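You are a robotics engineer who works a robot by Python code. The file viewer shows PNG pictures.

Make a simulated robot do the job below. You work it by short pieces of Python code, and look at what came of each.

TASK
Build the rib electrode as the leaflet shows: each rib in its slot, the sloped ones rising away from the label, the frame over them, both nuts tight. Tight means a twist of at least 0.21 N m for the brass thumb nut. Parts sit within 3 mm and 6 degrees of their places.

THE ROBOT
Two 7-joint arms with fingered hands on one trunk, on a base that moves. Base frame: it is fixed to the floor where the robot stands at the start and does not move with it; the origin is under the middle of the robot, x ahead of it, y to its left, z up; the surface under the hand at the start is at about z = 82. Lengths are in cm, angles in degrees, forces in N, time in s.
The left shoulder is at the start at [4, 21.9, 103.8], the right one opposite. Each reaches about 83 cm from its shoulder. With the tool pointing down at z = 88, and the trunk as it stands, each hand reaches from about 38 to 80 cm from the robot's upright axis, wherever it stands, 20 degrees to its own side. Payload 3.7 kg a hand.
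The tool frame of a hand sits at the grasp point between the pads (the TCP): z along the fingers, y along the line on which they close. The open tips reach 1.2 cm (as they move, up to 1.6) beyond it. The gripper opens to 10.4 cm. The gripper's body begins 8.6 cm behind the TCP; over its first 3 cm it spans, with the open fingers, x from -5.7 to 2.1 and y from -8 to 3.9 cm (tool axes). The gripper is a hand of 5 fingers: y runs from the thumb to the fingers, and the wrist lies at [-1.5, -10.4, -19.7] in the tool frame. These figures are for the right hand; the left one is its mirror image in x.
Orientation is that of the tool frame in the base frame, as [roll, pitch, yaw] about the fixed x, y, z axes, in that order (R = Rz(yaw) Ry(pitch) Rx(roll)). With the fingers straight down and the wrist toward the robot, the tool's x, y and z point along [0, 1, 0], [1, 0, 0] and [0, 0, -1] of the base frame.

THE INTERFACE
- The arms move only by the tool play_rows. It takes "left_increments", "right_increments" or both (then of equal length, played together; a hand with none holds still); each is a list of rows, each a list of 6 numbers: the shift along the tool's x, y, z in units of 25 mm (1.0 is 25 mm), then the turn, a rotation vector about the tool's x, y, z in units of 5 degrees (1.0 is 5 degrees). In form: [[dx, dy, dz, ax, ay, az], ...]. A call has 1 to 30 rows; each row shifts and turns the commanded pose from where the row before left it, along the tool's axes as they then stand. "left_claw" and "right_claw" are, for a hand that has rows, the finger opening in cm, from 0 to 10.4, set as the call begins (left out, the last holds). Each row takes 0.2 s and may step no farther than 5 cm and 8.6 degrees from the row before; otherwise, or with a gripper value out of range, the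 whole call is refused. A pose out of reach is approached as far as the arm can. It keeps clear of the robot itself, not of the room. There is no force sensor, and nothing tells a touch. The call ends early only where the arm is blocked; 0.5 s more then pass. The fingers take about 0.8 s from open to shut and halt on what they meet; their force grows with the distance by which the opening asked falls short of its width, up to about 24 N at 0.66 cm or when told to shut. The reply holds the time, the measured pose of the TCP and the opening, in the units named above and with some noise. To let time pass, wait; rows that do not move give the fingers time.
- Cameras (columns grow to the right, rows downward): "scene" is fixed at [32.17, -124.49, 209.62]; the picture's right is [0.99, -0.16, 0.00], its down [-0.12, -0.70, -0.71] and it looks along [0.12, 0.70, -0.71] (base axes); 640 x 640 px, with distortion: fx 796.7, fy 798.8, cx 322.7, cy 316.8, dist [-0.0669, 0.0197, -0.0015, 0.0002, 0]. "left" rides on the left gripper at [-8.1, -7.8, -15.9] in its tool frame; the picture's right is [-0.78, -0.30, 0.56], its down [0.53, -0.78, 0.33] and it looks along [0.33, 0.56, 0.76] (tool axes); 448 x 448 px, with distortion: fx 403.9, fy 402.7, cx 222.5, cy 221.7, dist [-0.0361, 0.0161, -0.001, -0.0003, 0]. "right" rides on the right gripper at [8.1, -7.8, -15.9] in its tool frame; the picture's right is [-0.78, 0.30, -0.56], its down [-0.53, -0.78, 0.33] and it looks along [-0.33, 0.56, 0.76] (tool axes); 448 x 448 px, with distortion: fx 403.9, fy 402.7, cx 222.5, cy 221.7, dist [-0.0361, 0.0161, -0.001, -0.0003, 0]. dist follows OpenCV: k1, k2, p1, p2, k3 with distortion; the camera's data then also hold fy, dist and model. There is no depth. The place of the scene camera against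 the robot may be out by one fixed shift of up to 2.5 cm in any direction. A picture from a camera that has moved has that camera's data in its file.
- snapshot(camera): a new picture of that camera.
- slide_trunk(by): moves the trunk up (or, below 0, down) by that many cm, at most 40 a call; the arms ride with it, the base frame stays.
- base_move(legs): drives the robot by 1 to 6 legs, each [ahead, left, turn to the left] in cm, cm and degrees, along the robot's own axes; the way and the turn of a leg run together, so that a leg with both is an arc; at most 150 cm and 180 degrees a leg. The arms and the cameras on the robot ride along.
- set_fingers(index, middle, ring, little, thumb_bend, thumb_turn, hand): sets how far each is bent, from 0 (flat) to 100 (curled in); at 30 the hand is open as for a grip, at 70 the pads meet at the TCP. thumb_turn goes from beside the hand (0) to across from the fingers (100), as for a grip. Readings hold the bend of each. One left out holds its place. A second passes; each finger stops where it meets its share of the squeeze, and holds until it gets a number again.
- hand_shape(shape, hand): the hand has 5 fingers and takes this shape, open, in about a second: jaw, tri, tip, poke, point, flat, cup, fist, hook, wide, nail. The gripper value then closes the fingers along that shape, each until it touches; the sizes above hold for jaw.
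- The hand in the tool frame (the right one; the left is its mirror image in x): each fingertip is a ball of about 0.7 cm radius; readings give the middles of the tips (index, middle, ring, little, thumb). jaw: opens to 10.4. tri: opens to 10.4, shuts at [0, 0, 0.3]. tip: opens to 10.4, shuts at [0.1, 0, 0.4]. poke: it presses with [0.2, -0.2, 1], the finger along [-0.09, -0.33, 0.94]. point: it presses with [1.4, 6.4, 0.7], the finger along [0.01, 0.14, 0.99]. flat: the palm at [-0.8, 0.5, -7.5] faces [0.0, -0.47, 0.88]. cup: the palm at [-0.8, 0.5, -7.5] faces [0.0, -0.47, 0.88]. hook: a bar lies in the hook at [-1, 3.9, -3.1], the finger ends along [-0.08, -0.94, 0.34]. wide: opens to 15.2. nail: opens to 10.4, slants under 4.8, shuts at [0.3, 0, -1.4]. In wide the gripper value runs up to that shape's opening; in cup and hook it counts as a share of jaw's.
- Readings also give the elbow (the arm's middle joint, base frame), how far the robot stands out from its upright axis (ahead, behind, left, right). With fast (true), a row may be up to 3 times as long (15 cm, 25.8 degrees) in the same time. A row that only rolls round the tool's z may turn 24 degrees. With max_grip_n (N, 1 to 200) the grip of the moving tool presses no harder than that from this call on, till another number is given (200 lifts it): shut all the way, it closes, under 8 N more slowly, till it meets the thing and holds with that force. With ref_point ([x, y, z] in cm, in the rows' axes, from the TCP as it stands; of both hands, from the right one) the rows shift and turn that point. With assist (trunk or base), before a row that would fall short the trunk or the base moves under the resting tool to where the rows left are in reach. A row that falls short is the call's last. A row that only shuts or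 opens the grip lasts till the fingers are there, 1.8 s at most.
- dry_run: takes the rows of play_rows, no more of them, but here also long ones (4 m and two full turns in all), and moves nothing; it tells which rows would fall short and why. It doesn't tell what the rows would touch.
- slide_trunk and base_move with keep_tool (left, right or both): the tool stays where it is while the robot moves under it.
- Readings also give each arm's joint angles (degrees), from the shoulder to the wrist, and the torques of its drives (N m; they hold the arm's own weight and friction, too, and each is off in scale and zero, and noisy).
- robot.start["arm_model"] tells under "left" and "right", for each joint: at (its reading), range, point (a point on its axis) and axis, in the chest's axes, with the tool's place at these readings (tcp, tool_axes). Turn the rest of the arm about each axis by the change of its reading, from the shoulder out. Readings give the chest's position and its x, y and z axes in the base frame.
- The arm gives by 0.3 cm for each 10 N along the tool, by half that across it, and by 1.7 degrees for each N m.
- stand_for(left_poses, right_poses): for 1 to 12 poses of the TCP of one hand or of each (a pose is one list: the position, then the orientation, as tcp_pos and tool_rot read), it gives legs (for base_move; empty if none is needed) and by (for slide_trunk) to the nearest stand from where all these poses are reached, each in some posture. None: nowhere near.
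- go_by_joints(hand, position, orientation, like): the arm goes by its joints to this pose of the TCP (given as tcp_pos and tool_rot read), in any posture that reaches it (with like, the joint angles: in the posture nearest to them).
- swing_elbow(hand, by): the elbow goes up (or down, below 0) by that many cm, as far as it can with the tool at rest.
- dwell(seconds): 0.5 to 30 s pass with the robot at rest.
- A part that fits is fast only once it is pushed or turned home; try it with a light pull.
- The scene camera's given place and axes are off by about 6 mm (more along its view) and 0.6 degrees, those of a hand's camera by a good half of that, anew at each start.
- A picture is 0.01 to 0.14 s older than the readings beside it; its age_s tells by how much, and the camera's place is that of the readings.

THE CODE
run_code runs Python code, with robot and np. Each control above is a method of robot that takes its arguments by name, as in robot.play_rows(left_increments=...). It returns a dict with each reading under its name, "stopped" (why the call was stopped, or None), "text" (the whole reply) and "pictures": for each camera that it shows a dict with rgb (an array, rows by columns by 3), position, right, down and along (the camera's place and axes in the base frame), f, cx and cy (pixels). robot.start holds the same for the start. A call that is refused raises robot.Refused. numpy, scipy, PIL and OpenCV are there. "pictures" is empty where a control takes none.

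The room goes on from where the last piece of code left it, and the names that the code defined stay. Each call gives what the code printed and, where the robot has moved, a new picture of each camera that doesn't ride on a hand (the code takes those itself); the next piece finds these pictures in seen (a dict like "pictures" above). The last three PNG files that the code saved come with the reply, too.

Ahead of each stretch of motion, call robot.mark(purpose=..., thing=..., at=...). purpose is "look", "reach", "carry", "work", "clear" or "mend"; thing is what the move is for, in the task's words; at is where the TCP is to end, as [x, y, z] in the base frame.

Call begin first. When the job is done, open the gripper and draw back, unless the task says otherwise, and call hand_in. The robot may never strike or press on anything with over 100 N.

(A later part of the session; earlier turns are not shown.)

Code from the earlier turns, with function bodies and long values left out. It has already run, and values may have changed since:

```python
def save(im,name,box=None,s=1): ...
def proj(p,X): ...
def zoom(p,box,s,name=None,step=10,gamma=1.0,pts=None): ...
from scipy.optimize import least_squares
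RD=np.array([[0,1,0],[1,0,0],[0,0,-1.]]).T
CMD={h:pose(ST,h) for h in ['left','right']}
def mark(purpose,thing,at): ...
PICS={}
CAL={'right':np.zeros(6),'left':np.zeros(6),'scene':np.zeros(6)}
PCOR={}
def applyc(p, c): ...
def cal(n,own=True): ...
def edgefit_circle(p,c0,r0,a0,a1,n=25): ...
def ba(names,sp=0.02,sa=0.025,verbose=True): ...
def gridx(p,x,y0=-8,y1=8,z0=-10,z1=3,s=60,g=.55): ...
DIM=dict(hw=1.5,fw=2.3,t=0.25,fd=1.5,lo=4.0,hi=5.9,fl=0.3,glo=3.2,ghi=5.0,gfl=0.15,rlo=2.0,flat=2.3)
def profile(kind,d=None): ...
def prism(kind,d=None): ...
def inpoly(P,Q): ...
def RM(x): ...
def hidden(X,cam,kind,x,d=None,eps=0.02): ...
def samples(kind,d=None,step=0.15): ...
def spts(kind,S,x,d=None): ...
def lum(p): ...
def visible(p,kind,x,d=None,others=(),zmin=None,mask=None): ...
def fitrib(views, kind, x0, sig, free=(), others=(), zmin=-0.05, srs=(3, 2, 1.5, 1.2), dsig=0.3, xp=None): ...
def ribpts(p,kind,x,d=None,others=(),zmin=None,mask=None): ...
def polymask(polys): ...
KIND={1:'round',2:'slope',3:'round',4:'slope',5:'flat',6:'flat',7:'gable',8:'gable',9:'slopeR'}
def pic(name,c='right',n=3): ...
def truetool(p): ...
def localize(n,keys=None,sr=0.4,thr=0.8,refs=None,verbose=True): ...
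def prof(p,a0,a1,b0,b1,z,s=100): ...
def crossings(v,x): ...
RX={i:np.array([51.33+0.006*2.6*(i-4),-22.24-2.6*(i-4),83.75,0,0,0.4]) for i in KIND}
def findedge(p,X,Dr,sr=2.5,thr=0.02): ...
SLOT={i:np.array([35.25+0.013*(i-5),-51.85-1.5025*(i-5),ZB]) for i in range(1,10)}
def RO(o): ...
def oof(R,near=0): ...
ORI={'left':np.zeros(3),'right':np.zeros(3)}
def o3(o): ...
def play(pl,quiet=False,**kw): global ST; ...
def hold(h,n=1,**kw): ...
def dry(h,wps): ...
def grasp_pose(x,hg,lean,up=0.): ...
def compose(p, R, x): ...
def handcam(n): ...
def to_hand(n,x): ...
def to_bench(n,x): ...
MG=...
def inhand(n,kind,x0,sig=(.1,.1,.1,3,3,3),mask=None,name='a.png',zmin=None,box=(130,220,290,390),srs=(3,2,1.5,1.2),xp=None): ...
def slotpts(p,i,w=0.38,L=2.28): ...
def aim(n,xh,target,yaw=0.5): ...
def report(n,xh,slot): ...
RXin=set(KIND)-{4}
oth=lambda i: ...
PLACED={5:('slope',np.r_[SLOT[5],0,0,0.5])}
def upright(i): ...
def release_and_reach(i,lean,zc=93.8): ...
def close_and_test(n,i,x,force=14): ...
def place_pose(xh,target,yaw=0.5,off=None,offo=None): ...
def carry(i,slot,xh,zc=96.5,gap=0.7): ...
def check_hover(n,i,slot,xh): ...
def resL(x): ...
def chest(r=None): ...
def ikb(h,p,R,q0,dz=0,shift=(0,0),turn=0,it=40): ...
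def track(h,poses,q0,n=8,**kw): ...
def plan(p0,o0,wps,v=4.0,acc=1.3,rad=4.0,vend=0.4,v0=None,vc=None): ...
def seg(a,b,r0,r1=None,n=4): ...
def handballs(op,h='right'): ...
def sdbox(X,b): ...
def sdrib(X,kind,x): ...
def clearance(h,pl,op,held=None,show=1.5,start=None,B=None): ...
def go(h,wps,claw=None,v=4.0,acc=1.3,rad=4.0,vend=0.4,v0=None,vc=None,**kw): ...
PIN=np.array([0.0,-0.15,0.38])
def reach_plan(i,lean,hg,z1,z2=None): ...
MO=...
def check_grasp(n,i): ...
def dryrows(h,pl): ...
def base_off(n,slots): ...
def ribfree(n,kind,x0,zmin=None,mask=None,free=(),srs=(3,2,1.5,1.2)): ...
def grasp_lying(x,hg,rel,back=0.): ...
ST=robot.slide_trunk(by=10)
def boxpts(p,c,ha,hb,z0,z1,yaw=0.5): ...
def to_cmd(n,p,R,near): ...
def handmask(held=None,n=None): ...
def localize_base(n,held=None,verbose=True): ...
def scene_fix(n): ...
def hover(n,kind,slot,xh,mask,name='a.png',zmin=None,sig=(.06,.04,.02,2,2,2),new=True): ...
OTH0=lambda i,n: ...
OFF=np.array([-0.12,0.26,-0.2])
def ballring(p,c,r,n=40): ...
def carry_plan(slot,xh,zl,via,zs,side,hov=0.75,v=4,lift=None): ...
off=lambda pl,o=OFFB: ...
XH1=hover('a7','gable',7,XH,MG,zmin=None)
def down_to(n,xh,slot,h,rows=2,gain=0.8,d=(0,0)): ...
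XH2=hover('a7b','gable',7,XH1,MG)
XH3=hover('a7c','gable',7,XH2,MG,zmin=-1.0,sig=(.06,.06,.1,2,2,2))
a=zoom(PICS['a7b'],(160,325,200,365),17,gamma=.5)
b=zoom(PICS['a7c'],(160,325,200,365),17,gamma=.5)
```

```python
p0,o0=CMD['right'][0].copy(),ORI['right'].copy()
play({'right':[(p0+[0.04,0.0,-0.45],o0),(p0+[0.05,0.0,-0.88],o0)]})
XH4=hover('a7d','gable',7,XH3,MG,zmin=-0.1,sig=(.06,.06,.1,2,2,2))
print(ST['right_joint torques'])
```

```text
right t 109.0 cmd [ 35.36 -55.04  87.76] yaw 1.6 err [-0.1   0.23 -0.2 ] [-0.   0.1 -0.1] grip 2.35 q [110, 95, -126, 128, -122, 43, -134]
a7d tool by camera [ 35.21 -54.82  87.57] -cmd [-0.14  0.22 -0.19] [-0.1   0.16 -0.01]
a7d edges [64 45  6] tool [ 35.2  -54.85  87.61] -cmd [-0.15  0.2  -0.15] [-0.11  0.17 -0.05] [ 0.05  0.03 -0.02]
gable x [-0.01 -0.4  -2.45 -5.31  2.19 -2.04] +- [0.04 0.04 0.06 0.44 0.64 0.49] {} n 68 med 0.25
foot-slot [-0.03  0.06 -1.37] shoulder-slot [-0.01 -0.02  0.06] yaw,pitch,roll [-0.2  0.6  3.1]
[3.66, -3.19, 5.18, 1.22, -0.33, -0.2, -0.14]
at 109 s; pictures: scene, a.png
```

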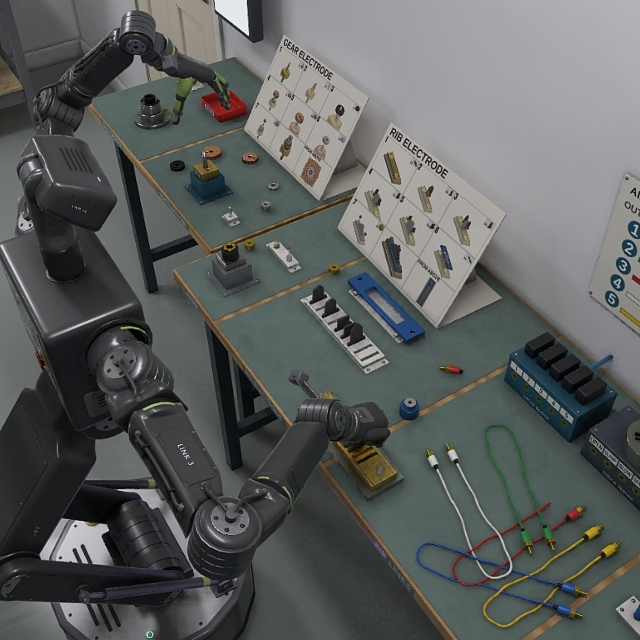

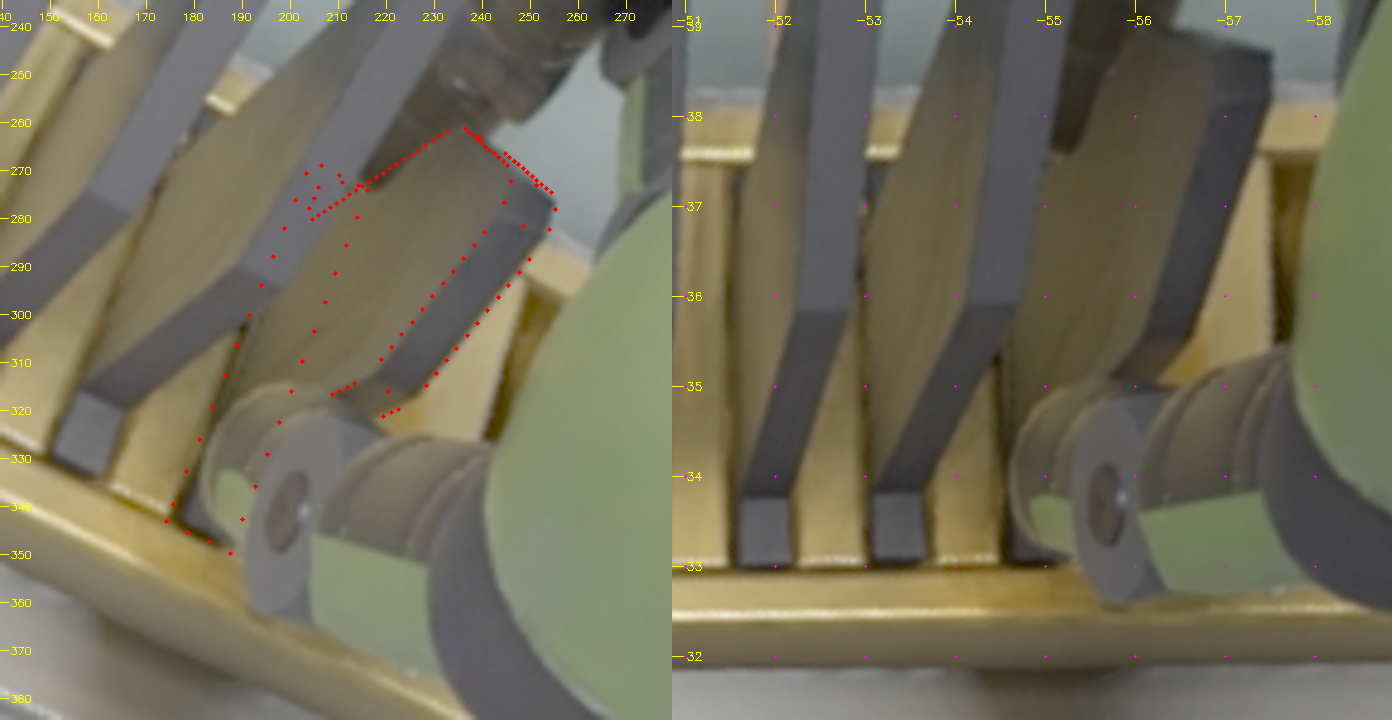

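```python
PLACED[7]=('gable',np.r_[SLOT[7][:2],85.15,1.5,0,0.5])
OFFB=np.array([-0.1,0.22,-0.15]); OFFOB=np.array([0.,0.15,0.])
def lean_test(kind,slot,hg,leans,op=4.4):
    for ln in leans:
        x=np.r_[SLOT[slot][:2],85.15,0,0,.5]; R=RM(x)@RO((0,ln,0)); p=x[:3]+[0,0,hg]-R@PIN; o=oof(R)
        print('lean',ln,end=': '); clearance('right',[(p+[0,0,.01],o),(p,o)],op,show=1.2,start=(p+[0,0,.02],o))
lean_test('gable',3,2.2,[5,10,15,20,25,30],2.5)
lean_test('gable',3,2.2,[15,20,25],4.4)
```

```text
lean 5: 2 rows; hand/slot5 -0.27 (row 2.8, part [-2.6, 1.3, -3.7]); hand/slot6 0.45 (row 2.8, part [-4.1, 1.3, -4.5]); hand/slot4 -0.20 (row 2.8, part [-2.6, 1.3, -3.7])
lean 10: 2 rows; hand/slot5 0.15 (row 2.8, part [-2.6, 1.3, -3.7]); hand/slot6 0.96 (row 2.8, part [-4.1, 1.3, -4.5]); hand/slot4 -0.41 (row 2.8, part [-2.6, 1.3, -3.7])
lean 15: 2 rows; hand/slot5 0.57 (row 2.8, part [-2.6, 1.3, -3.7]); hand/slot4 -0.30 (row 2.8, part [-2.6, 1.3, -3.7])
lean 20: 2 rows; hand/slot5 0.99 (row 2.8, part [-2.6, 1.3, -3.7]); hand/slot4 -0.16 (row 2.8, part [-2.6, 1.3, -3.7])
lean 25: 2 rows; hand/slot4 0.11 (row 2.8, part [-2.6, 1.3, -3.7])
lean 30: 2 rows; hand/slot4 0.45 (row 2.8, part [-2.6, 1.3, -3.7])
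lean 15: 2 rows; hand/slot5 0.57 (row 2.8, part [-2.6, 1.3, -3.7]); hand/slot4 -0.30 (row 2.8, part [-2.6, 1.3, -3.7])
lean 20: 2 rows; hand/slot5 0.99 (row 2.8, part [-2.6, 1.3, -3.7]); hand/slot4 -0.16 (row 2.8, part [-2.6, 1.3, -3.7])
lean 25: 2 rows; hand/slot4 0.11 (row 2.8, part [-2.6, 1.3, -3.7])
at 109 s; pictures: none, as the robot has not moved
```

```python
print('slot3'); lean_test('gable',3,2.2,[30,35,40,45],4.2)
P0=dict(PLACED)
PLACED[3]=('gable',np.r_[SLOT[3][:2],85.15,0,0,0.5])
print('slot2'); lean_test('round',2,1.45,[30,35,40,45],4.2)
print('slot8'); lean_test('round',8,1.45,[-10,-5,0,10],4.2)
PLACED[2]=('round',np.r_[SLOT[2][:2],85.15,0,0,0.5]); PLACED[8]=('round',np.r_[SLOT[8][:2],85.15,0,0,0.5])
print('slot1'); lean_test('flat',1,1.4,[20,25,30,35,40],4.2)
print('slot9'); lean_test('flat',9,1.4,[-10,-5,0,10],4.2)
PLACED.clear(); PLACED.update(P0)
for i,hg,lns in [(7,2.2,[35,40]),(3,1.45,[0,35,40]),(1,1.45,[0,35,40]),(5,1.4,[0,30]),(6,1.4,[0,30])]:
    for ln in lns:
        p,o=grasp_pose(upright(i),hg,ln); p=p+OFF; print('rack',i,ln,end=': '); clearance('right',[(p+[0,0,.01],o),(p,o)],4.4,show=1.2,start=(p+[0,0,.02],o))
```

```text
slot3
lean 30: 2 rows; hand/slot4 0.45 (row 2.8, part [-2.6, 1.3, -3.7])
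lean 35: 2 rows; hand/slot4 0.82 (row 2.8, part [-2.6, 1.3, -3.7])
lean 40: 2 rows; hand/slot4 1.08 (row -1.2, part [0.0, -2.8, 0.3])
lean 45: 2 rows; hand/slot4 1.08 (row -1.2, part [0.0, -2.8, 0.3])
slot2
lean 30: 2 rows; hand/brass 0.82 (row 2.8, part [0.0, 2.8, 0.4]); hand/slot3 0.77 (row 2.8, part [-2.6, 0.3, -3.6])
lean 35: 2 rows; hand/brass 0.82 (row 2.8, part [0.0, 2.8, 0.4]); hand/slot3 1.07 (row 2.8, part [-2.6, 0.3, -3.6])
lean 40: 2 rows; hand/brass 0.82 (row 2.8, part [0.0, 2.8, 0.4]); hand/slot3 1.08 (row -1.2, part [0.0, -2.8, 0.3])
lean 45: 2 rows; hand/brass 0.82 (row 2.8, part [0.0, 2.8, 0.4]); hand/slot3 1.08 (row -1.2, part [0.0, -2.8, 0.3])
slot8
lean -10: 2 rows; hand/brass 0.82 (row 2.8, part [0.0, 2.8, 0.4]); hand/slot7 1.02 (row -1.2, part [0.0, -2.8, 0.3])
lean -5: 2 rows; hand/brass 0.82 (row 2.8, part [0.0, 2.8, 0.4]); hand/slot7 1.02 (row -1.2, part [0.0, -2.8, 0.3])
lean 0: 2 rows; hand/brass 0.82 (row 2.8, part [0.0, 2.8, 0.4]); hand/slot7 1.01 (row -1.2, part [0.0, -2.8, 0.3])
lean 10: 2 rows; hand/brass 0.82 (row 2.8, part [0.0, 2.8, 0.4]); hand/slot7 0.72 (row 2.8, part [-1.0, 0.3, -3.2])
slot1
lean 20: 2 rows; hand/brass 0.76 (row 2.8, part [0.0, 2.8, 0.4]); hand/slot3 1.17 (row 2.8, part [-2.6, 0.3, -3.6]); hand/slot2 1.06 (row -1.2, part [0.0, -2.8, 0.3])
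lean 25: 2 rows; hand/brass 0.77 (row 2.8, part [0.0, 2.8, 0.4]); hand/slot2 1.07 (row -1.2, part [0.0, -2.8, 0.3])
lean 30: 2 rows; hand/brass 0.77 (row 2.8, part [0.0, 2.8, 0.4]); hand/slot2 1.07 (row -1.2, part [0.0, -2.8, 0.3])
lean 35: 2 rows; hand/brass 0.77 (row 2.8, part [0.0, 2.8, 0.4]); hand/slot2 1.08 (row -1.2, part [0.0, -2.8, 0.3])
lean 40: 2 rows; hand/brass 0.77 (row 2.8, part [0.0, 2.8, 0.4]); hand/slot2 1.08 (row -1.2, part [0.0, -2.8, 0.3])
slot9
lean -10: 2 rows; hand/brass 0.77 (row 2.8, part [0.0, 2.8, 0.4]); hand/slot8 1.05 (row -1.2, part [0.0, -2.8, 0.3])
lean -5: 2 rows; hand/brass 0.77 (row 2.8, part [0.0, 2.8, 0.4]); hand/slot8 1.05 (row -1.2, part [0.0, -2.8, 0.3])
lean 0: 2 rows; hand/brass 0.77 (row 2.8, part [0.0, 2.8, 0.4]); hand/slot8 1.04 (row -1.2, part [0.0, -2.8, 0.3])
lean 10: 2 rows; hand/brass 0.77 (row 2.8, part [0.0, 2.8, 0.4]); hand/slot8 1.03 (row -1.2, part [0.0, -2.8, 0.3])
rack 7 35: 2 rows; hand/rack7 0.38 (row 2.8, part [-1.0, 0.3, -3.2])
rack 7 40: 2 rows; hand/rack7 0.60 (row 2.8, part [-1.0, 0.3, -3.2])
rack 3 0: 2 rows; hand/rack 1.07 (row 2.8, part [0.0, 3.0, 0.4]); hand/rack3 0.62 (row 2.8, part [0.0, -3.0, 0.3])
rack 3 35: 2 rows; hand/rack 1.07 (row 2.8, part [0.0, 3.0, 0.4]); hand/rack3 0.62 (row 2.8, part [0.0, -3.0, 0.3])
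rack 3 40: 2 rows; hand/rack 1.07 (row 2.8, part [0.0, 3.0, 0.4]); hand/rack3 0.62 (row 2.8, part [0.0, -3.0, 0.3])
rack 1 0: 2 rows; hand/rack 1.07 (row 2.8, part [0.0, 3.0, 0.4]); hand/rack1 0.61 (row -1.2, part [0.0, -3.0, 0.3])
rack 1 35: 2 rows; hand/rack 1.07 (row 2.8, part [0.0, 3.0, 0.4]); hand/chuck -0.62 (row 2.8, part [8.5, -8.4, -16.8]); hand/rack1 0.61 (row -1.2, part [0.0, -3.0, 0.3])
rack 1 40: 2 rows; hand/rack 1.07 (row 2.8, part [0.0, 3.0, 0.4]); hand/chuck -2.24 (row -1.2, part [8.5, -8.4, -16.8]); hand/rack1 0.61 (row -1.2, part [0.0, -3.0, 0.3])
rack 5 0: 2 rows; hand/rack 1.06 (row 2.8, part [0.0, 3.0, 0.4]); hand/rack5 0.63 (row 2.8, part [0.0, -3.0, 0.3]); hand/rack7 0.66 (row 2.8, part [-4.1, 0.3, -4.4])
rack 5 30: 2 rows; hand/rack 1.06 (row 2.8, part [0.0, 3.0, 0.4]); hand/rack5 0.63 (row 2.8, part [0.0, -3.0, 0.3])
rack 6 0: 2 rows; hand/rack 1.05 (row 2.8, part [0.0, 3.0, 0.4]); hand/rack6 0.63 (row 2.8, part [0.0, -3.0, 0.3]); hand/rack7 -0.41 (row 2.8, part [-2.6, 0.3, -3.6])
rack 6 30: 2 rows; hand/rack 1.05 (row 2.8, part [0.0, 3.0, 0.4]); hand/rack6 0.63 (row 2.8, part [0.0, -3.0, 0.3])
at 109 s; pictures: none, as the robot has not moved
```

```python
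p0,o0=CMD['right'][0].copy(),ORI['right'].copy()
pg,og=grasp_pose(upright(7),2.35,42); print(pg,og)
wps=[(p0+[0,-0.4,7.0],o0),([44,-46,97.5],(0,15,0)),([pg[0],pg[1]+1.2,93.5],og),(pg,og)]
pl=plan(p0,o0,wps,v=4,acc=1.0,rad=[2.5,8,2.5],vend=.3,vc=[2.2,4,2.2])
clearance('right',off(pl),4.4,show=2.0,start=(p0+OFFB,o0))
xh=compose(np.zeros(3),np.eye(3),np.zeros(6))
F=RO(og)@RD.T; xh=compose(-F.T@(pg+OFF),F.T,upright(7)); print(xh)
ph,oh=place_pose(xh,SLOT[3]+[0,0,.1]); print(ph,oh)
for t in track('right',[(p,RO(o)) for p,o in wps+[(pg+[0,0,7],og),(ph+[0,0,7],oh),(ph,oh)]],ST['right_joint angles']): print(t)
r=dry('right',wps+[(pg+[0,0,7],og),(ph+[0,0,7],oh),(ph,oh)])
r=dryrows('right',pl)
```

```text
[ 51.7087535  -30.04579337  86.5060395 ] [ 0.39993002 41.92715891  0.2501204 ]
19 rows; hand/brass 1.43 (row -1.2, part [0.0, -3.0, 0.3]); hand/rack6 1.72 (row 19.8, part [0.0, -3.4, -0.9]); hand/rack7 0.63 (row 19.8, part [0.0, -3.0, 0.3]); hand/slot6 1.14 (row 0.3, part [0.0, 3.0, 0.4]); hand/slot7 0.31 (row -1.2, part [-1.0, 0.3, -3.2])
[-1.51850828e-01  1.56844146e+00 -2.12922272e+00  4.18995063e+01
  1.11334116e-02  1.13789639e-01]
[ 35.4717754  -48.80943107  87.95239503] [ 0.39997723 41.74947622 -0.04995214]
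([117, 97, -116, 128, -108, 55, -143], 0.0)
([116, 55, -116, 121, -120, 76, -114], 0.0)
([103, 3, -119, 82, -119, 92, -113], 0.0)
([96, 2, -123, 80, -124, 88, -108], 0.0)
([104, 5, -119, 84, -119, 92, -113], 0.0)
([118, 43, -131, 138, -130, 99, -99], 0.0)
([106, 39, -135, 134, -141, 99, -92], 0.0)
every row is in reach
every row is in reach
at 109 s; pictures: scene
```

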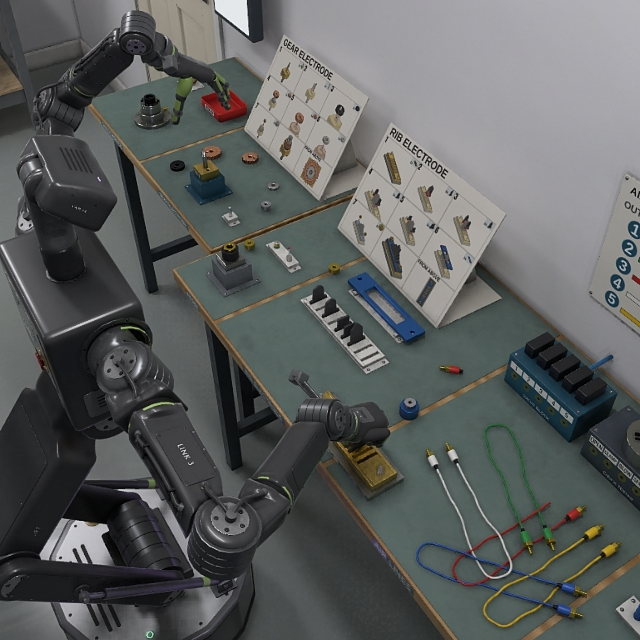

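```python
mark('clear','gabled rib',p0+[0,-.4,7])
hold('right',right_claw=4.4)
mark('reach','gabled rib',pg)
play({'right':pl})
x,q=check_grasp('g7',7)
save(PICS['g7']['rgb'],'b.png',s=2)
```

```text
right t 110.4 cmd [ 35.36 -55.04  87.76] yaw 1.6 err [-0.21  0.24 -0.14] [-0.   0.2  0. ] grip 4.48 q [110, 95, -126, 127, -122, 42, -134]
right t 115.2 cmd [ 51.71 -30.05  86.51] yaw 0.4 err [-0.09  0.44 -0.3 ] [-0.1 -0.1 -0. ] grip 4.48 q [94, 3, -120, 80, -126, 91, -109]
g7 tool by camera [ 51.61 -29.75  86.24] -cmd [-0.1   0.3  -0.27] [ 0.02 -0.02 -0.11]
g7 n 10 med 1.29 tool [ 51.63 -29.66  86.17] -cmd [-0.08  0.38 -0.33] [ 0.04  0.07 -0.01]
gable x [ 51.41 -30.06  83.64   0.7    0.82  -0.54] +- [0.02 0.03 0.02 0.59 0.33 0.43] {} n 71 med 0.29
tips in rib frame [[3.07, 0.16, 2.26], [-2.87, 0.22, 2.3]]
at 115 s; pictures: scene, a.png, b.png
```

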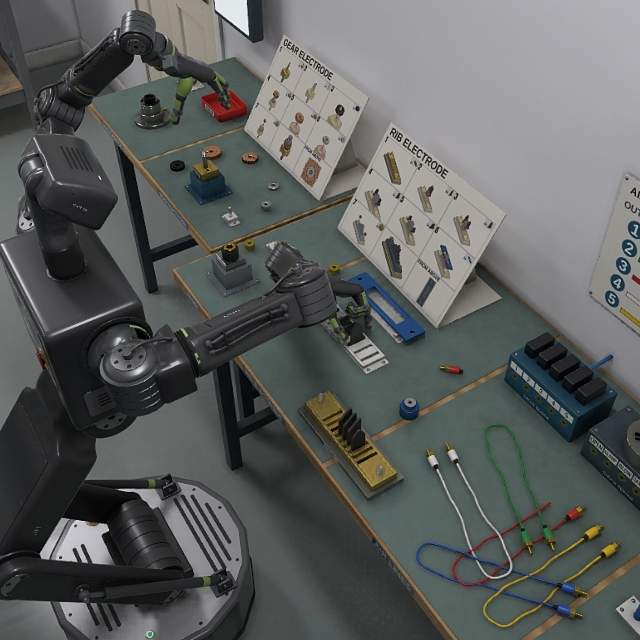

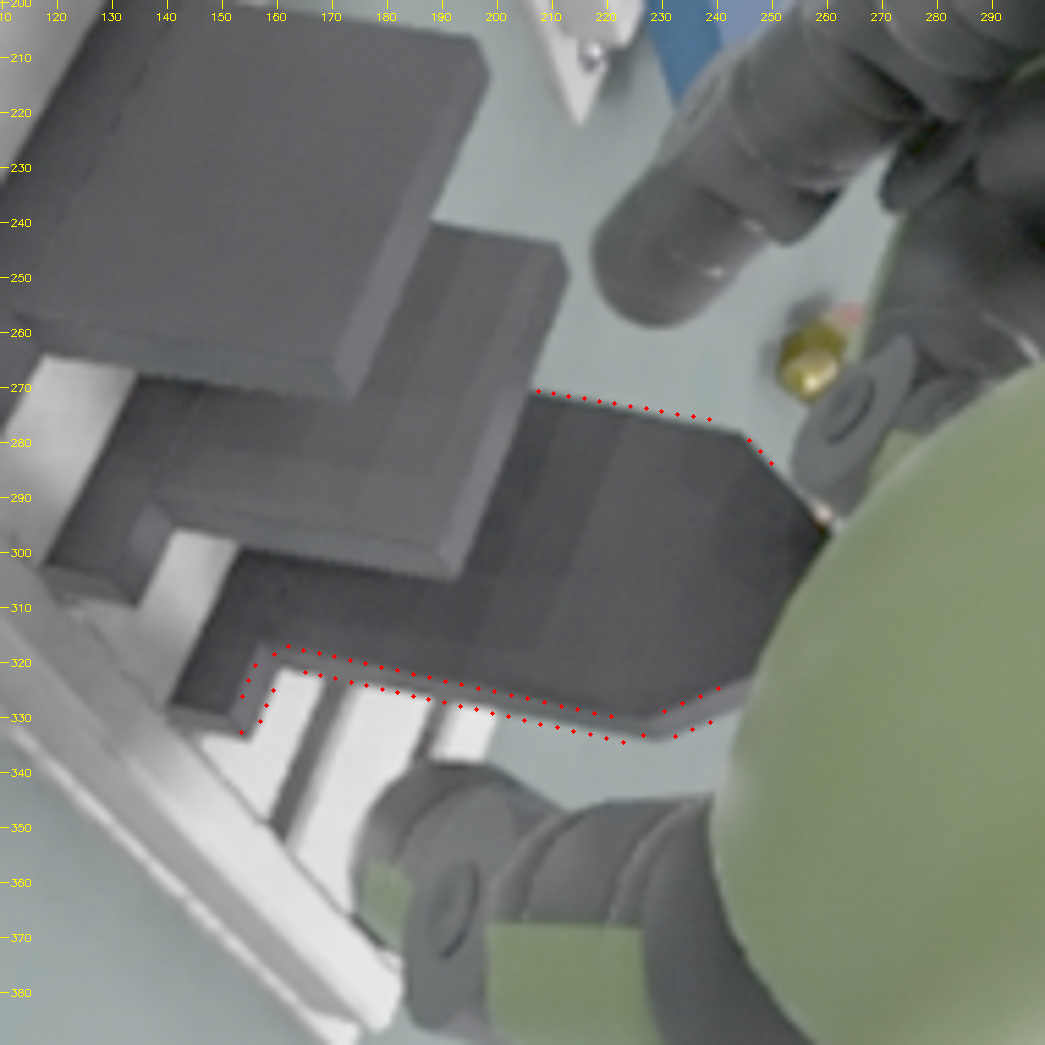

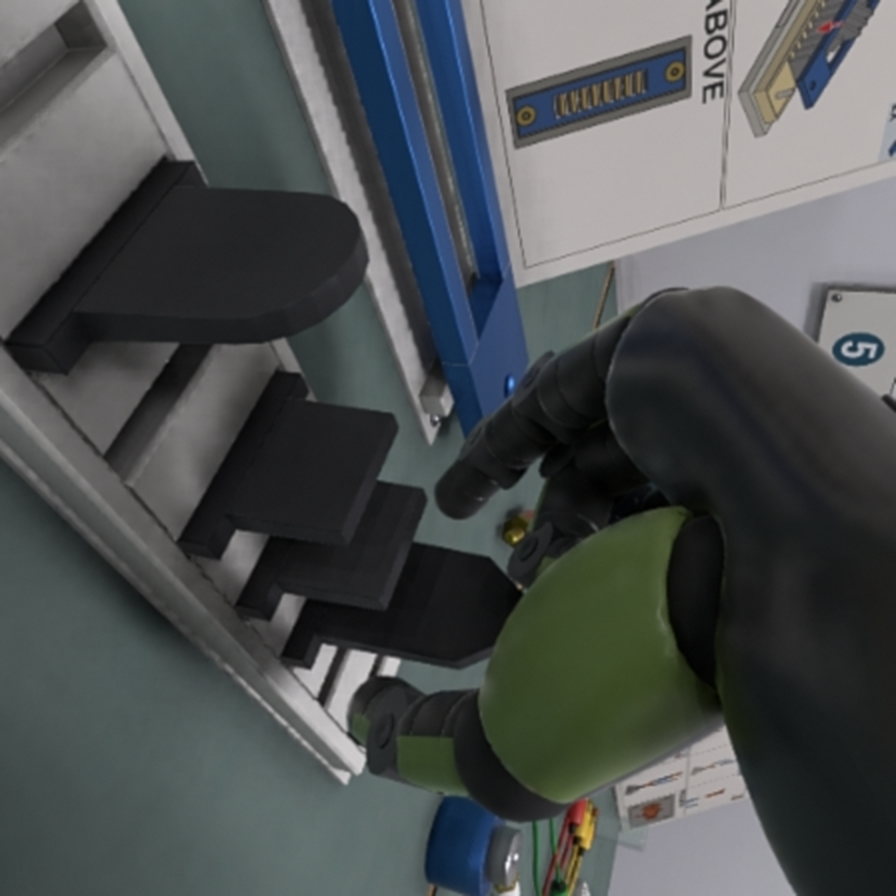

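```python
def localize_rack(n,mask=None,free=()):
    mask=MO if mask is None else mask
    c=PCOR.get(n,np.zeros(6)).copy(); d=dict(DIM)
    for sr in (3,2,1.4):
        PCOR[n]=c[:6]; p=cal(n); M=[]
        for i in RXin:
            S=visible(p,KIND[i],RX[i],d,oth(i),-.05,mask)
            if len(S)<3: continue
            X,Dr,_=spts(KIND[i],S,RX[i],d); e,nr,ok,w=findedge(p,X,Dr,sr); M.append((i,S[ok],e[ok],nr[ok],w[ok]))
        def res(y,raw=False):
            dd=dict(DIM); dd.update(zip(free,y[6:6+len(free)])); pp=applyc(PICS[n],CAL[PICS[n]['cam']]+y[:6]); r=[]; dx=y[6+len(free):].reshape(-1,6)
            for (i,S,e,nr,w),x_ in zip(M,dx):
                q=((proj(pp,spts(KIND[i],S,RX[i]+x_,dd)[0])-e)*nr).sum(1)
                r.append(q if raw else .6*w*np.sign(q)*np.sqrt(np.log1p((q/.5)**2)))
            if raw: return np.concatenate(r)
            return np.concatenate(r+[y[:3]/.09,y[3:6]/.07,(y[6:6+len(free)]-[DIM[k] for k in free])/.1,(dx/[.03,.03,.02,.5,.3,.4]).ravel()])
        s=least_squares(res,np.r_[c[:6],[d[k] for k in free],np.zeros(6*len(M))],max_nfev=15); c=s.x; d.update(zip(free,c[6:]))
    PCOR[n]=c[:6]; t,R=truetool(cal(n))
    print(n,'rack',[m[0] for m in M],'med %.2f'%np.median(np.abs(res(c,True))),'-cmd',(t-PICS[n]['cmd'][0]).round(2),{k:round(d[k],2) for k in free})
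    return t,R
t,R=localize_rack('g7',free=('hw','fw','t','glo','flat','rlo'))
h=cal('g7'); x,d=fitrib([(h,MO)],'gable',RX[7],[.04,.03,.03,.7,.5,.7],others=oth(7),srs=(2,1.5,1))
def tipsin(t,R,x):
    ft=np.array(ST['right_fingertips'])[[0,4]]; ft[:,0]=0.03; ft[:,2]=[.39,.3]; return ((t+ft@R.T)-x[:3])@RM(x)
print(tipsin(t,R,x).round(2))
zoom(h,(0,70,300,390),3.2,'a.png',gamma=.45,pts=np.vstack([ribpts(h,KIND[i],RX[i],None,oth(i),-.05,MO) for i in RXin]));
```

```text
g7 rack [3, 5, 6, 7] med 0.25 -cmd [-0.04  0.33 -0.32] {'hw': np.float64(1.44), 'fw': np.float64(2.25), 't': np.float64(0.25), 'glo': np.float64(3.48), 'flat': np.float64(2.46), 'rlo': np.float64(2.47)}
gable x [ 51.43 -30.07  83.67   0.53   0.7   -0.57] +- [0.01 0.02 0.02 0.51 0.31 0.45] {} n 68 med 0.30
[[ 3.09  0.18  2.24]
 [-2.85  0.15  2.25]]
at 115 s; pictures: a.png
```

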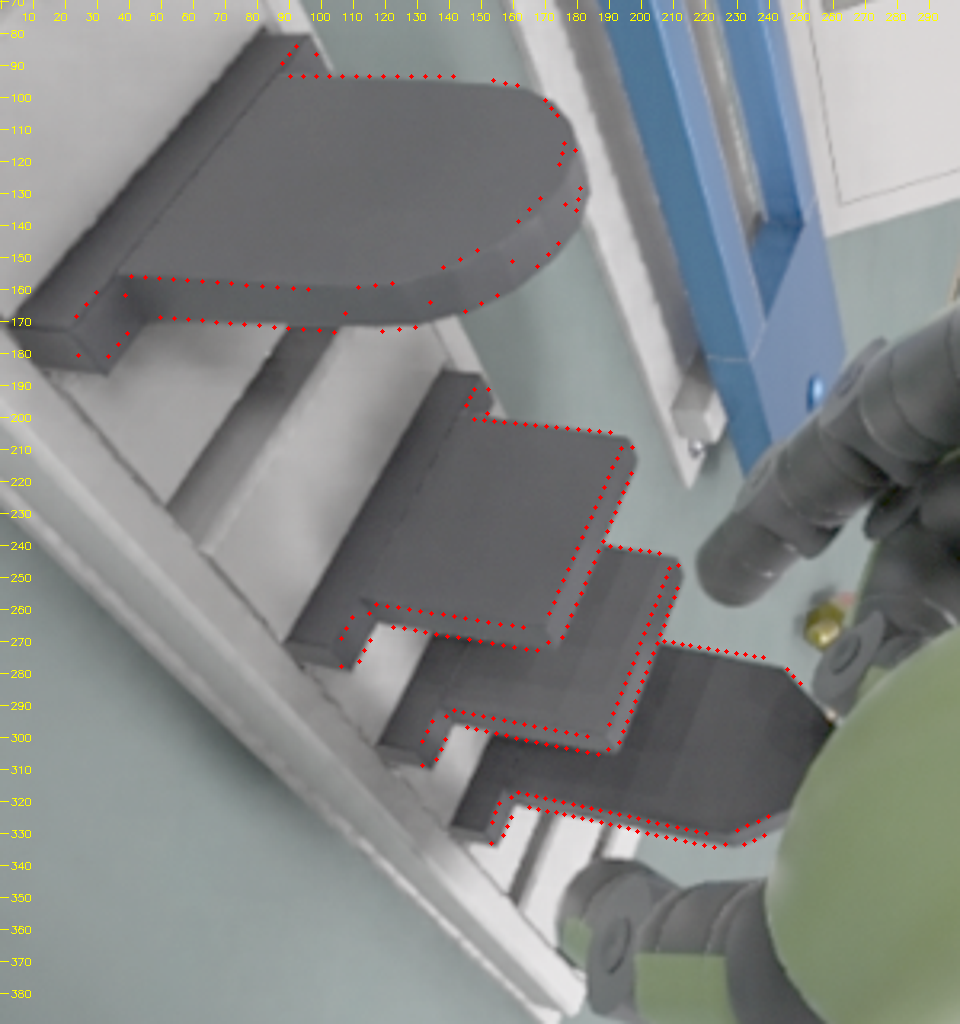

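```python
DIM.update(hw=1.45,fw=2.23,glo=3.47,flat=2.45,rlo=2.45)
play({'right':[(CMD['right'][0]+[0.0,-0.17,0.03],ORI['right'])]})
hold('right',right_claw=0,max_grip_n=13)
p=pic('g7a'); localize('g7a'); t,R=localize_rack('g7a',mask=MG)
xh0=to_hand('g7a',x); print(xh0.round(2))
XH=inhand('g7a','gable',xh0,zmin=-.05,sig=(.06,.03,.04,1,2,2),name='a.png')
ft=np.array(ST['right_fingertips'])[[0,4]]; print(ft); ft[:,0]=.03; ft[:,2]=[.39,.3]; print(((ft@RD.T-XH[:3])@RM(XH)).round(2))
```

```text
right t 115.9 cmd [ 51.71 -30.22  86.54] yaw 0.4 err [-0.12  0.32 -0.22] [ 0.  -0.2 -0.2] grip 4.48 q [94, 3, -120, 81, -126, 91, -108]
right t 117.6 cmd [ 51.71 -30.22  86.54] yaw 0.4 err [-0.09  0.35 -0.25] [-0.1 -0.  -0.1] grip 2.41 q [94, 3, -120, 81, -126, 91, -109]
g7a tool by camera [ 51.69 -29.85  86.19] -cmd [-0.02  0.36 -0.34] [-0.05 -0.01 -0.07]
g7a n 13 med 0.83 tool [ 51.66 -29.83  86.11] -cmd [-0.05  0.38 -0.42] [-0.03  0.03 -0.05]
g7a rack [3, 5, 6, 7] med 0.23 -cmd [-0.06  0.34 -0.38] {}
[-0.22  1.53 -1.97 42.5   0.78 -0.7 ]
gable x [-0.26  1.53 -1.96 42.44  0.85  0.08] +- [0.02 0.02 0.03 0.84 0.74 0.84] {} n 34 med 0.19
[[-0.01  1.6   0.37]
 [-0.01 -2.23  0.3 ]]
[[ 1.83 -0.04  2.19]
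 [-2.01  0.01  2.21]]
at 118 s; pictures: scene, a.png
```

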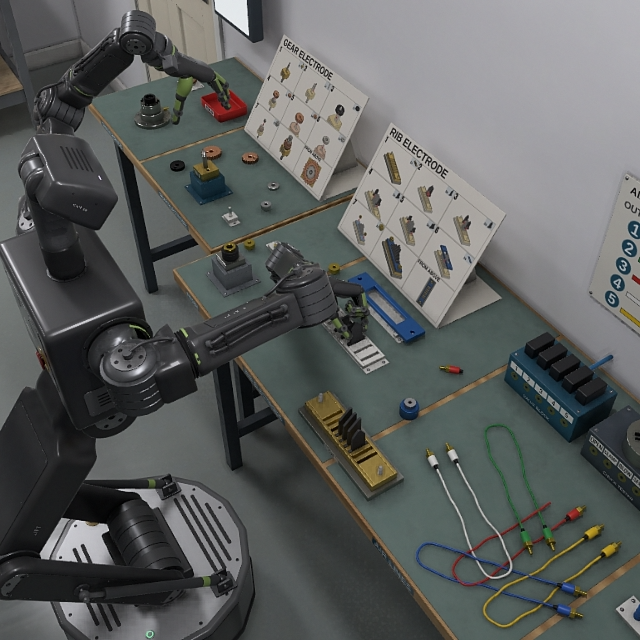

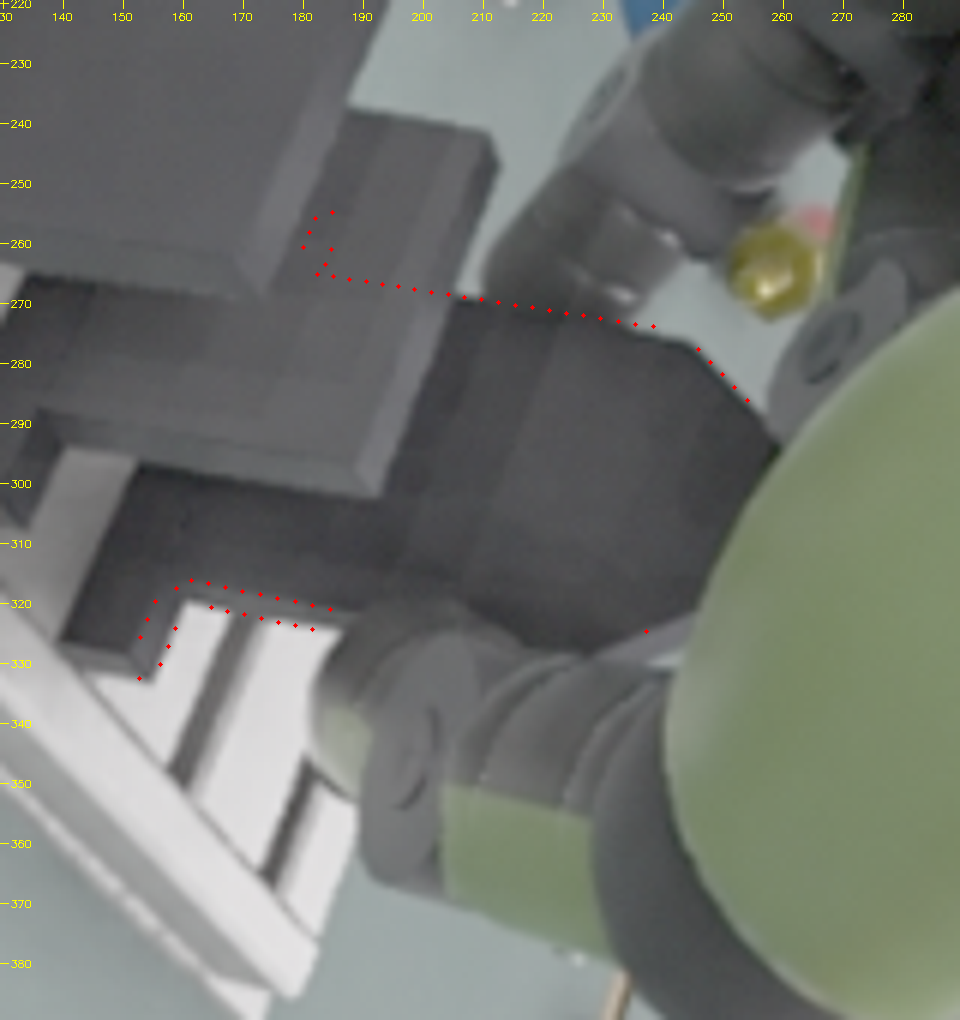

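```python
RXin.discard(7)
OFFB=np.array([-0.1,0.27,-0.22])
pl,ph,oh=carry_plan(3,XH,94.0,[],95.0,2.2)
print(ph,oh)
clearance('right',off(pl,OFFB),2.5,held=('gable',XH),show=2.5,start=(CMD['right'][0]+OFF,ORI['right']))
r=dryrows('right',pl)
for p,o in pl: print(p.round(1),end=' ')
```

```text
[ 35.54233827 -48.91607727  89.94876897] [ 0.72770284 42.29266912 -0.80779802]
17 rows; hand/rack 2.03 (row -1.2, part [0.0, 2.0, 0.4]); hand/rack6 1.29 (row -1.2, part [0.0, -2.5, -0.9]); hand/slot5 2.05 (row 17.8, part [0.0, -2.0, 0.3]); hand/slot4 0.58 (row 17.8, part [0.0, -2.0, 0.3]); rib/table 0.46 (row -1.2, part [2.4, 2.0, 3.1]); rib/plate 2.47 (row 17.8, part [2.3, 1.7, 3.2]); rib/brass 0.75 (row 17.8, part [2.3, 1.7, 3.2]); rib/rack -0.91 (row -1.2, part [2.3, 1.7, 3.2]); rib/rack6 2.17 (row 4.2, part [2.7, -1.7, 2.8]); rib/slot4 1.00 (row 17.8, part [-1.4, 0.8, -0.9])
every row is in reach
[ 51.7 -30.2  86.9] [ 51.7 -30.2  87.3] [ 51.7 -30.2  87.7] [ 51.7 -30.2  88.5] [ 51.7 -30.2  90.2] [ 51.5 -30.4  92.6] [ 50.2 -31.8  94. ] [ 48.  -34.   94.2] [ 45.4 -36.7  94.4] [ 42.7 -39.4  94.6] [ 40.  -42.2  94.7] [ 37.9 -44.3  94.9] [ 36.4 -45.9  94.8] [ 35.7 -47.1  93.8] [ 35.5 -48.1  91.9] [ 35.5 -48.7  90.5] [ 35.5 -48.9  89.9]
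at 118 s; pictures: scene
```

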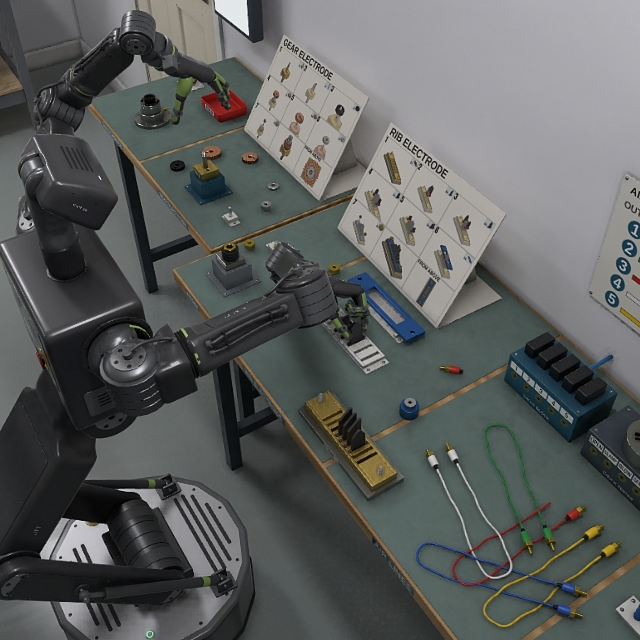

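```python
mark('carry','gabled rib',ph-[0,0,2.1])
play({'right':pl})
def hover2(n,kind,slot,xh,mask,zmin=None,sig=(.06,.04,.03,1.5,2,2),box=(85,215,275,375),new=True):
    p=pic(n) if new else PICS[n]
    localize_base(n,(kind,xh)); x=inhand(n,kind,xh,sig=sig,mask=mask,name=None,zmin=zmin); xb=report(n,x,slot)
    zoom(p,box,6,'a.png',gamma=.45,pts=np.vstack([ribpts(handcam(n),kind,x,None,(),zmin,mask),slotpts(cal(n),slot)[::2]]))
    return x
XH1=hover2('a3','gable',3,XH,MG)
save(PICS['a3']['rgb'],'b.png',s=2)
```

```text
right t 121.4 cmd [ 35.54 -48.92  89.95] yaw 0.7 err [-0.27  0.12 -0.14] [-0.  -0.2 -0.3] grip 2.43 q [108, 40, -133, 136, -140, 101, -93]
a3 tool by camera [ 35.29 -48.83  89.81] -cmd [-0.25  0.09 -0.14] [-0.05 -0.1  -0.14]
a3 edges [68 57 18] tool [ 35.28 -48.78  89.7 ] -cmd [-0.27  0.14 -0.24] [-0.04 -0.09 -0.06] [-0.06  0.02 -0.03]
gable x [-0.22  1.5  -1.96 41.47 -0.42  1.08] +- [0.01 0.01 0.02 0.66 0.37 0.36] {} n 90 med 0.15
foot-slot [-0.11 -0.17  0.74] shoulder-slot [-0.13 -0.14  2.17] yaw,pitch,roll [ 1.8 -0.9 -0.9]
at 121 s; pictures: scene, a.png, b.png
```

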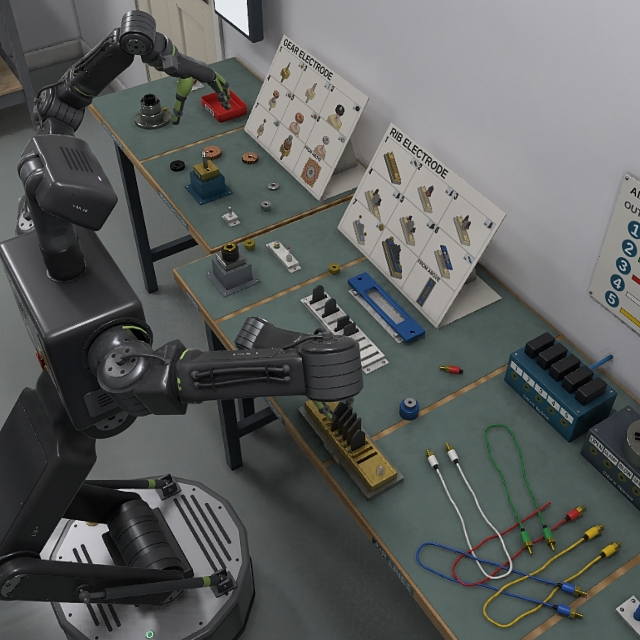

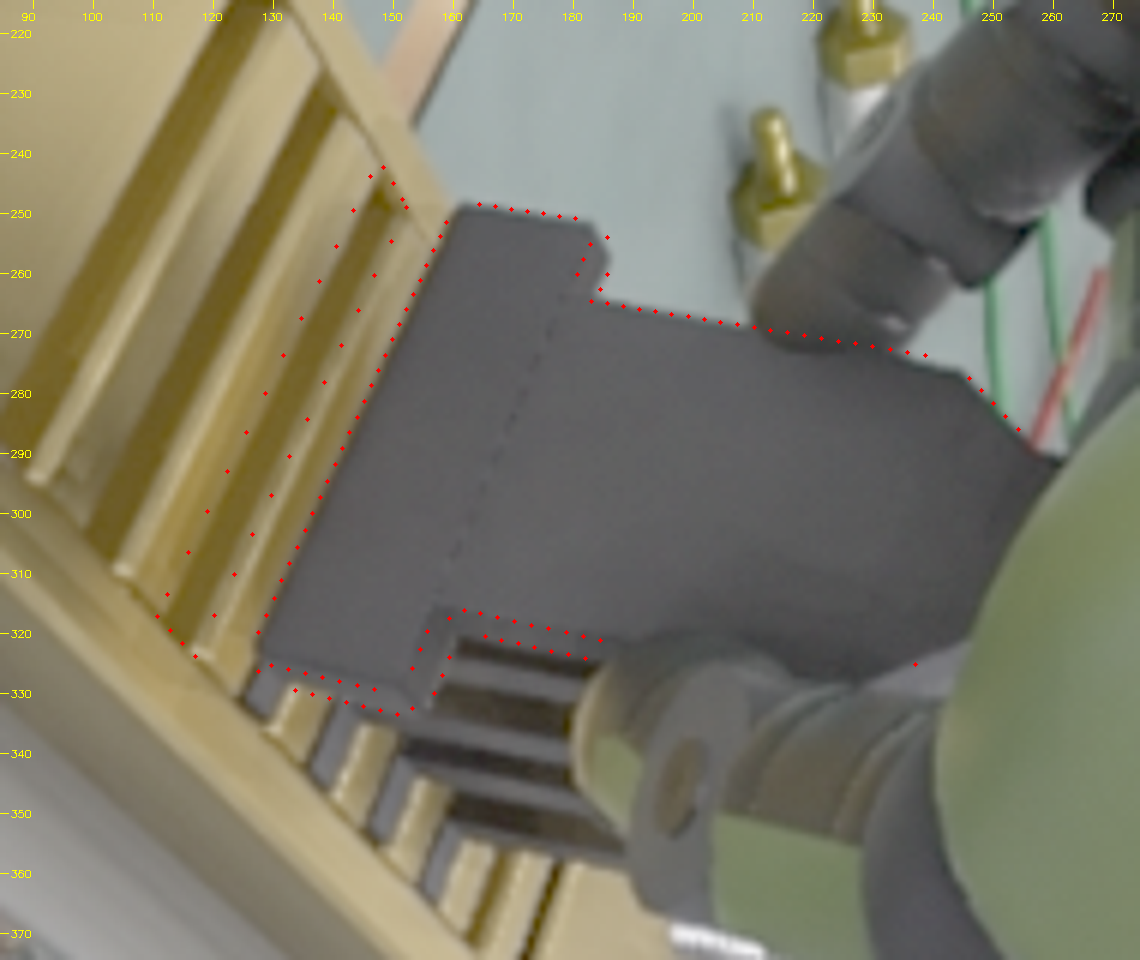

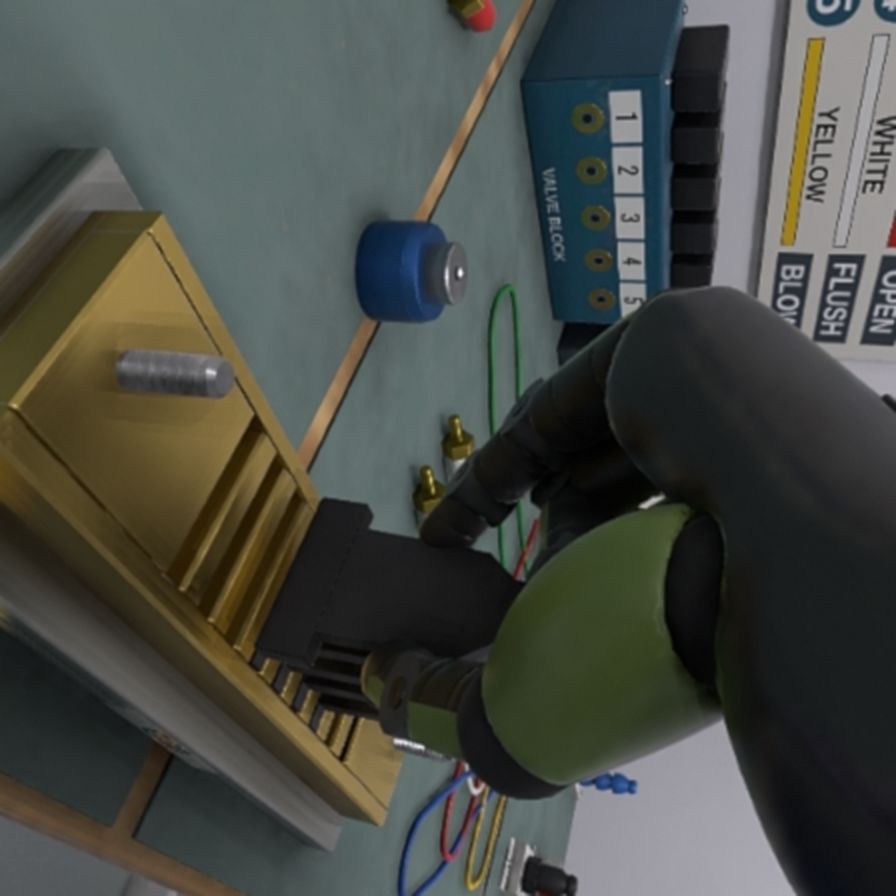

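```python
play({'right':down_to('a3',XH1,3,0.22,gain=.8)})
XH2=hover2('a3b','gable',3,XH1,MG)
```

```text
move [ 0.14  0.08 -0.52] [-1.3  -0.87  0.9 ]
right t 122.0 cmd [ 35.68 -48.83  89.42] yaw -0.6 err [-0.16  0.36 -0.03] [-0.3 -0.2  0. ] grip 2.42 q [107, 40, -132, 135, -138, 101, -93]
a3b tool by camera [ 35.43 -48.68  89.3 ] -cmd [-0.26  0.16 -0.12] [-0.39 -0.09  0.19]
a3b edges [49 49 17] tool [ 35.47 -48.62  89.25] -cmd [-0.21  0.21 -0.17] [-0.38 -0.09  0.26] [-0.07  0.03 -0.03]
gable x [-0.19  1.61 -1.97 42.05 -0.09  1.25] +- [0.01 0.01 0.02 0.62 0.38 0.41] {} n 89 med 0.20
foot-slot [0.05 0.11 0.21] shoulder-slot [0.06 0.11 1.64] yaw,pitch,roll [0.9 0.4 0.2]
at 122 s; pictures: scene, a.png
```

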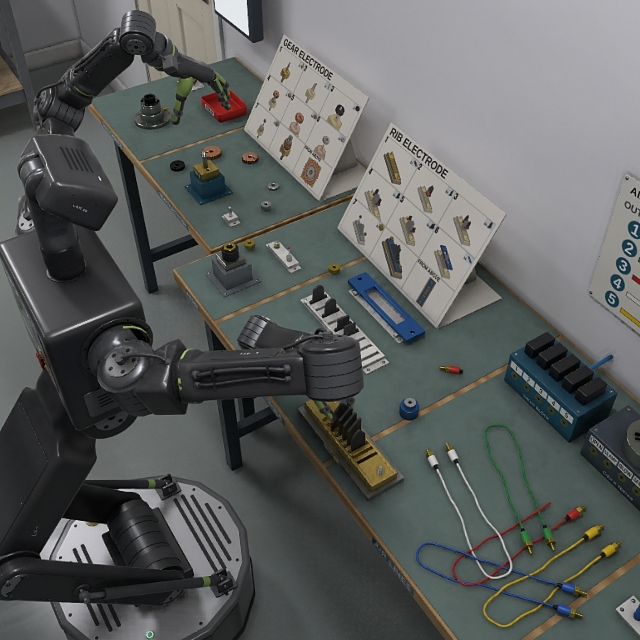

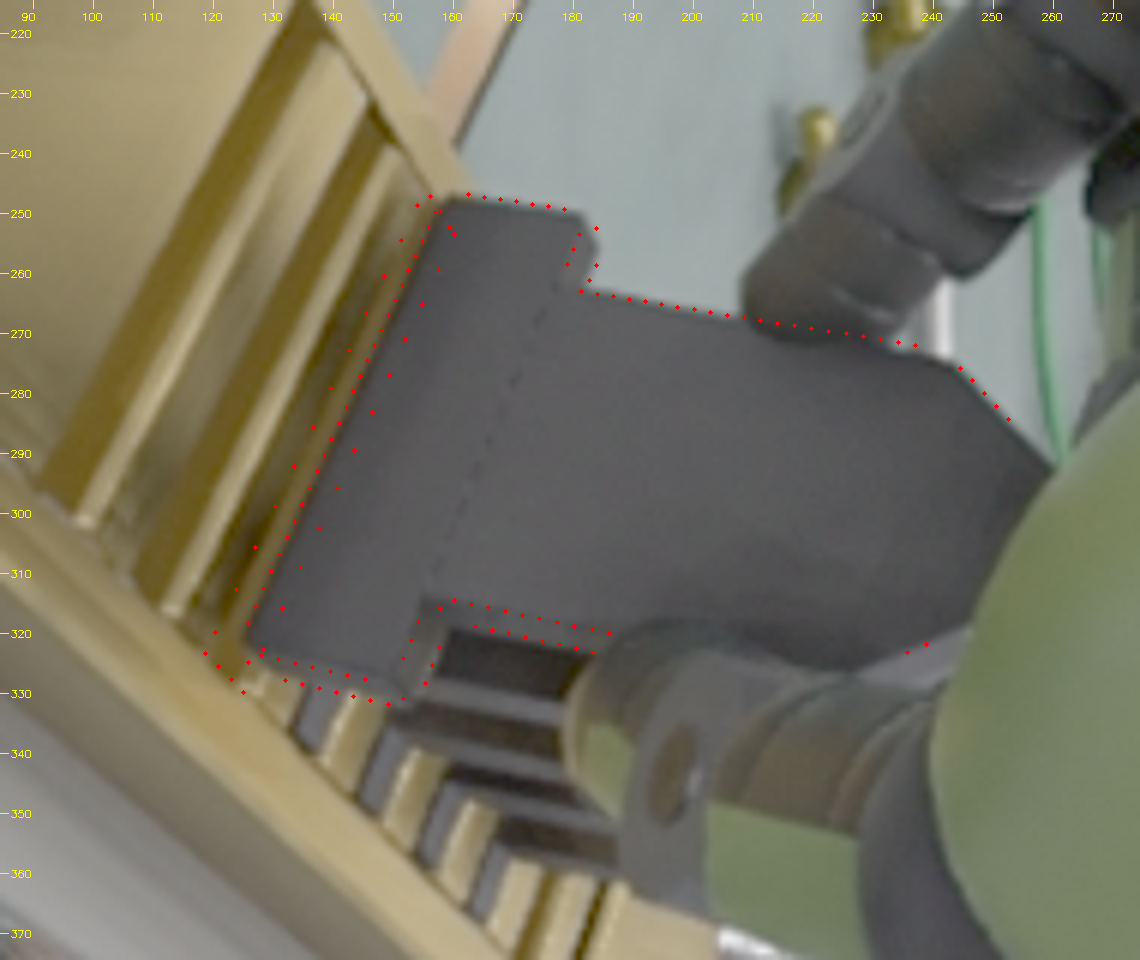

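```python
play({'right':down_to('a3b',XH2,3,-0.3,gain=0.5)})
XH3=hover2('a3c','gable',3,XH2,MG,zmin=-1.0,sig=(.06,.06,.06,2,2,2))
print(ST['right_joint torques'],PICS['a3b']['st']['right_joint torques'])
```

```text
move [-0.04 -0.05 -0.51] [-0.36  0.24 -0.36]
right t 122.9 cmd [ 35.64 -48.88  88.92] yaw -0.9 err [-0.22  0.16 -0.13] [-0.1  0.2  0. ] grip 2.42 q [106, 40, -133, 134, -139, 101, -93]
a3c tool by camera [ 35.42 -48.76  88.72] -cmd [-0.23  0.12 -0.2 ] [-0.26  0.32 -0.02]
a3c edges [31 48 17] tool [ 35.42 -48.76  88.65] -cmd [-0.23  0.12 -0.27] [-0.27  0.33  0.05] [-0.02  0.01 -0.01]
gable x [-0.23  1.6  -1.95 39.96 -0.41  2.56] +- [0.02 0.02 0.04 0.75 0.44 0.64] {} n 49 med 0.17
foot-slot [-0.06 -0.07 -0.37] shoulder-slot [-0.05 -0.02  1.06] yaw,pitch,roll [ 1.6  0.6 -2. ]
[11.77, -2.29, 4.29, 1.11, -0.69, 0.7, 0.12] [12.33, -2.34, 4.64, 0.67, -0.67, 0.76, 0.08]
at 123 s; pictures: scene, a.png
```

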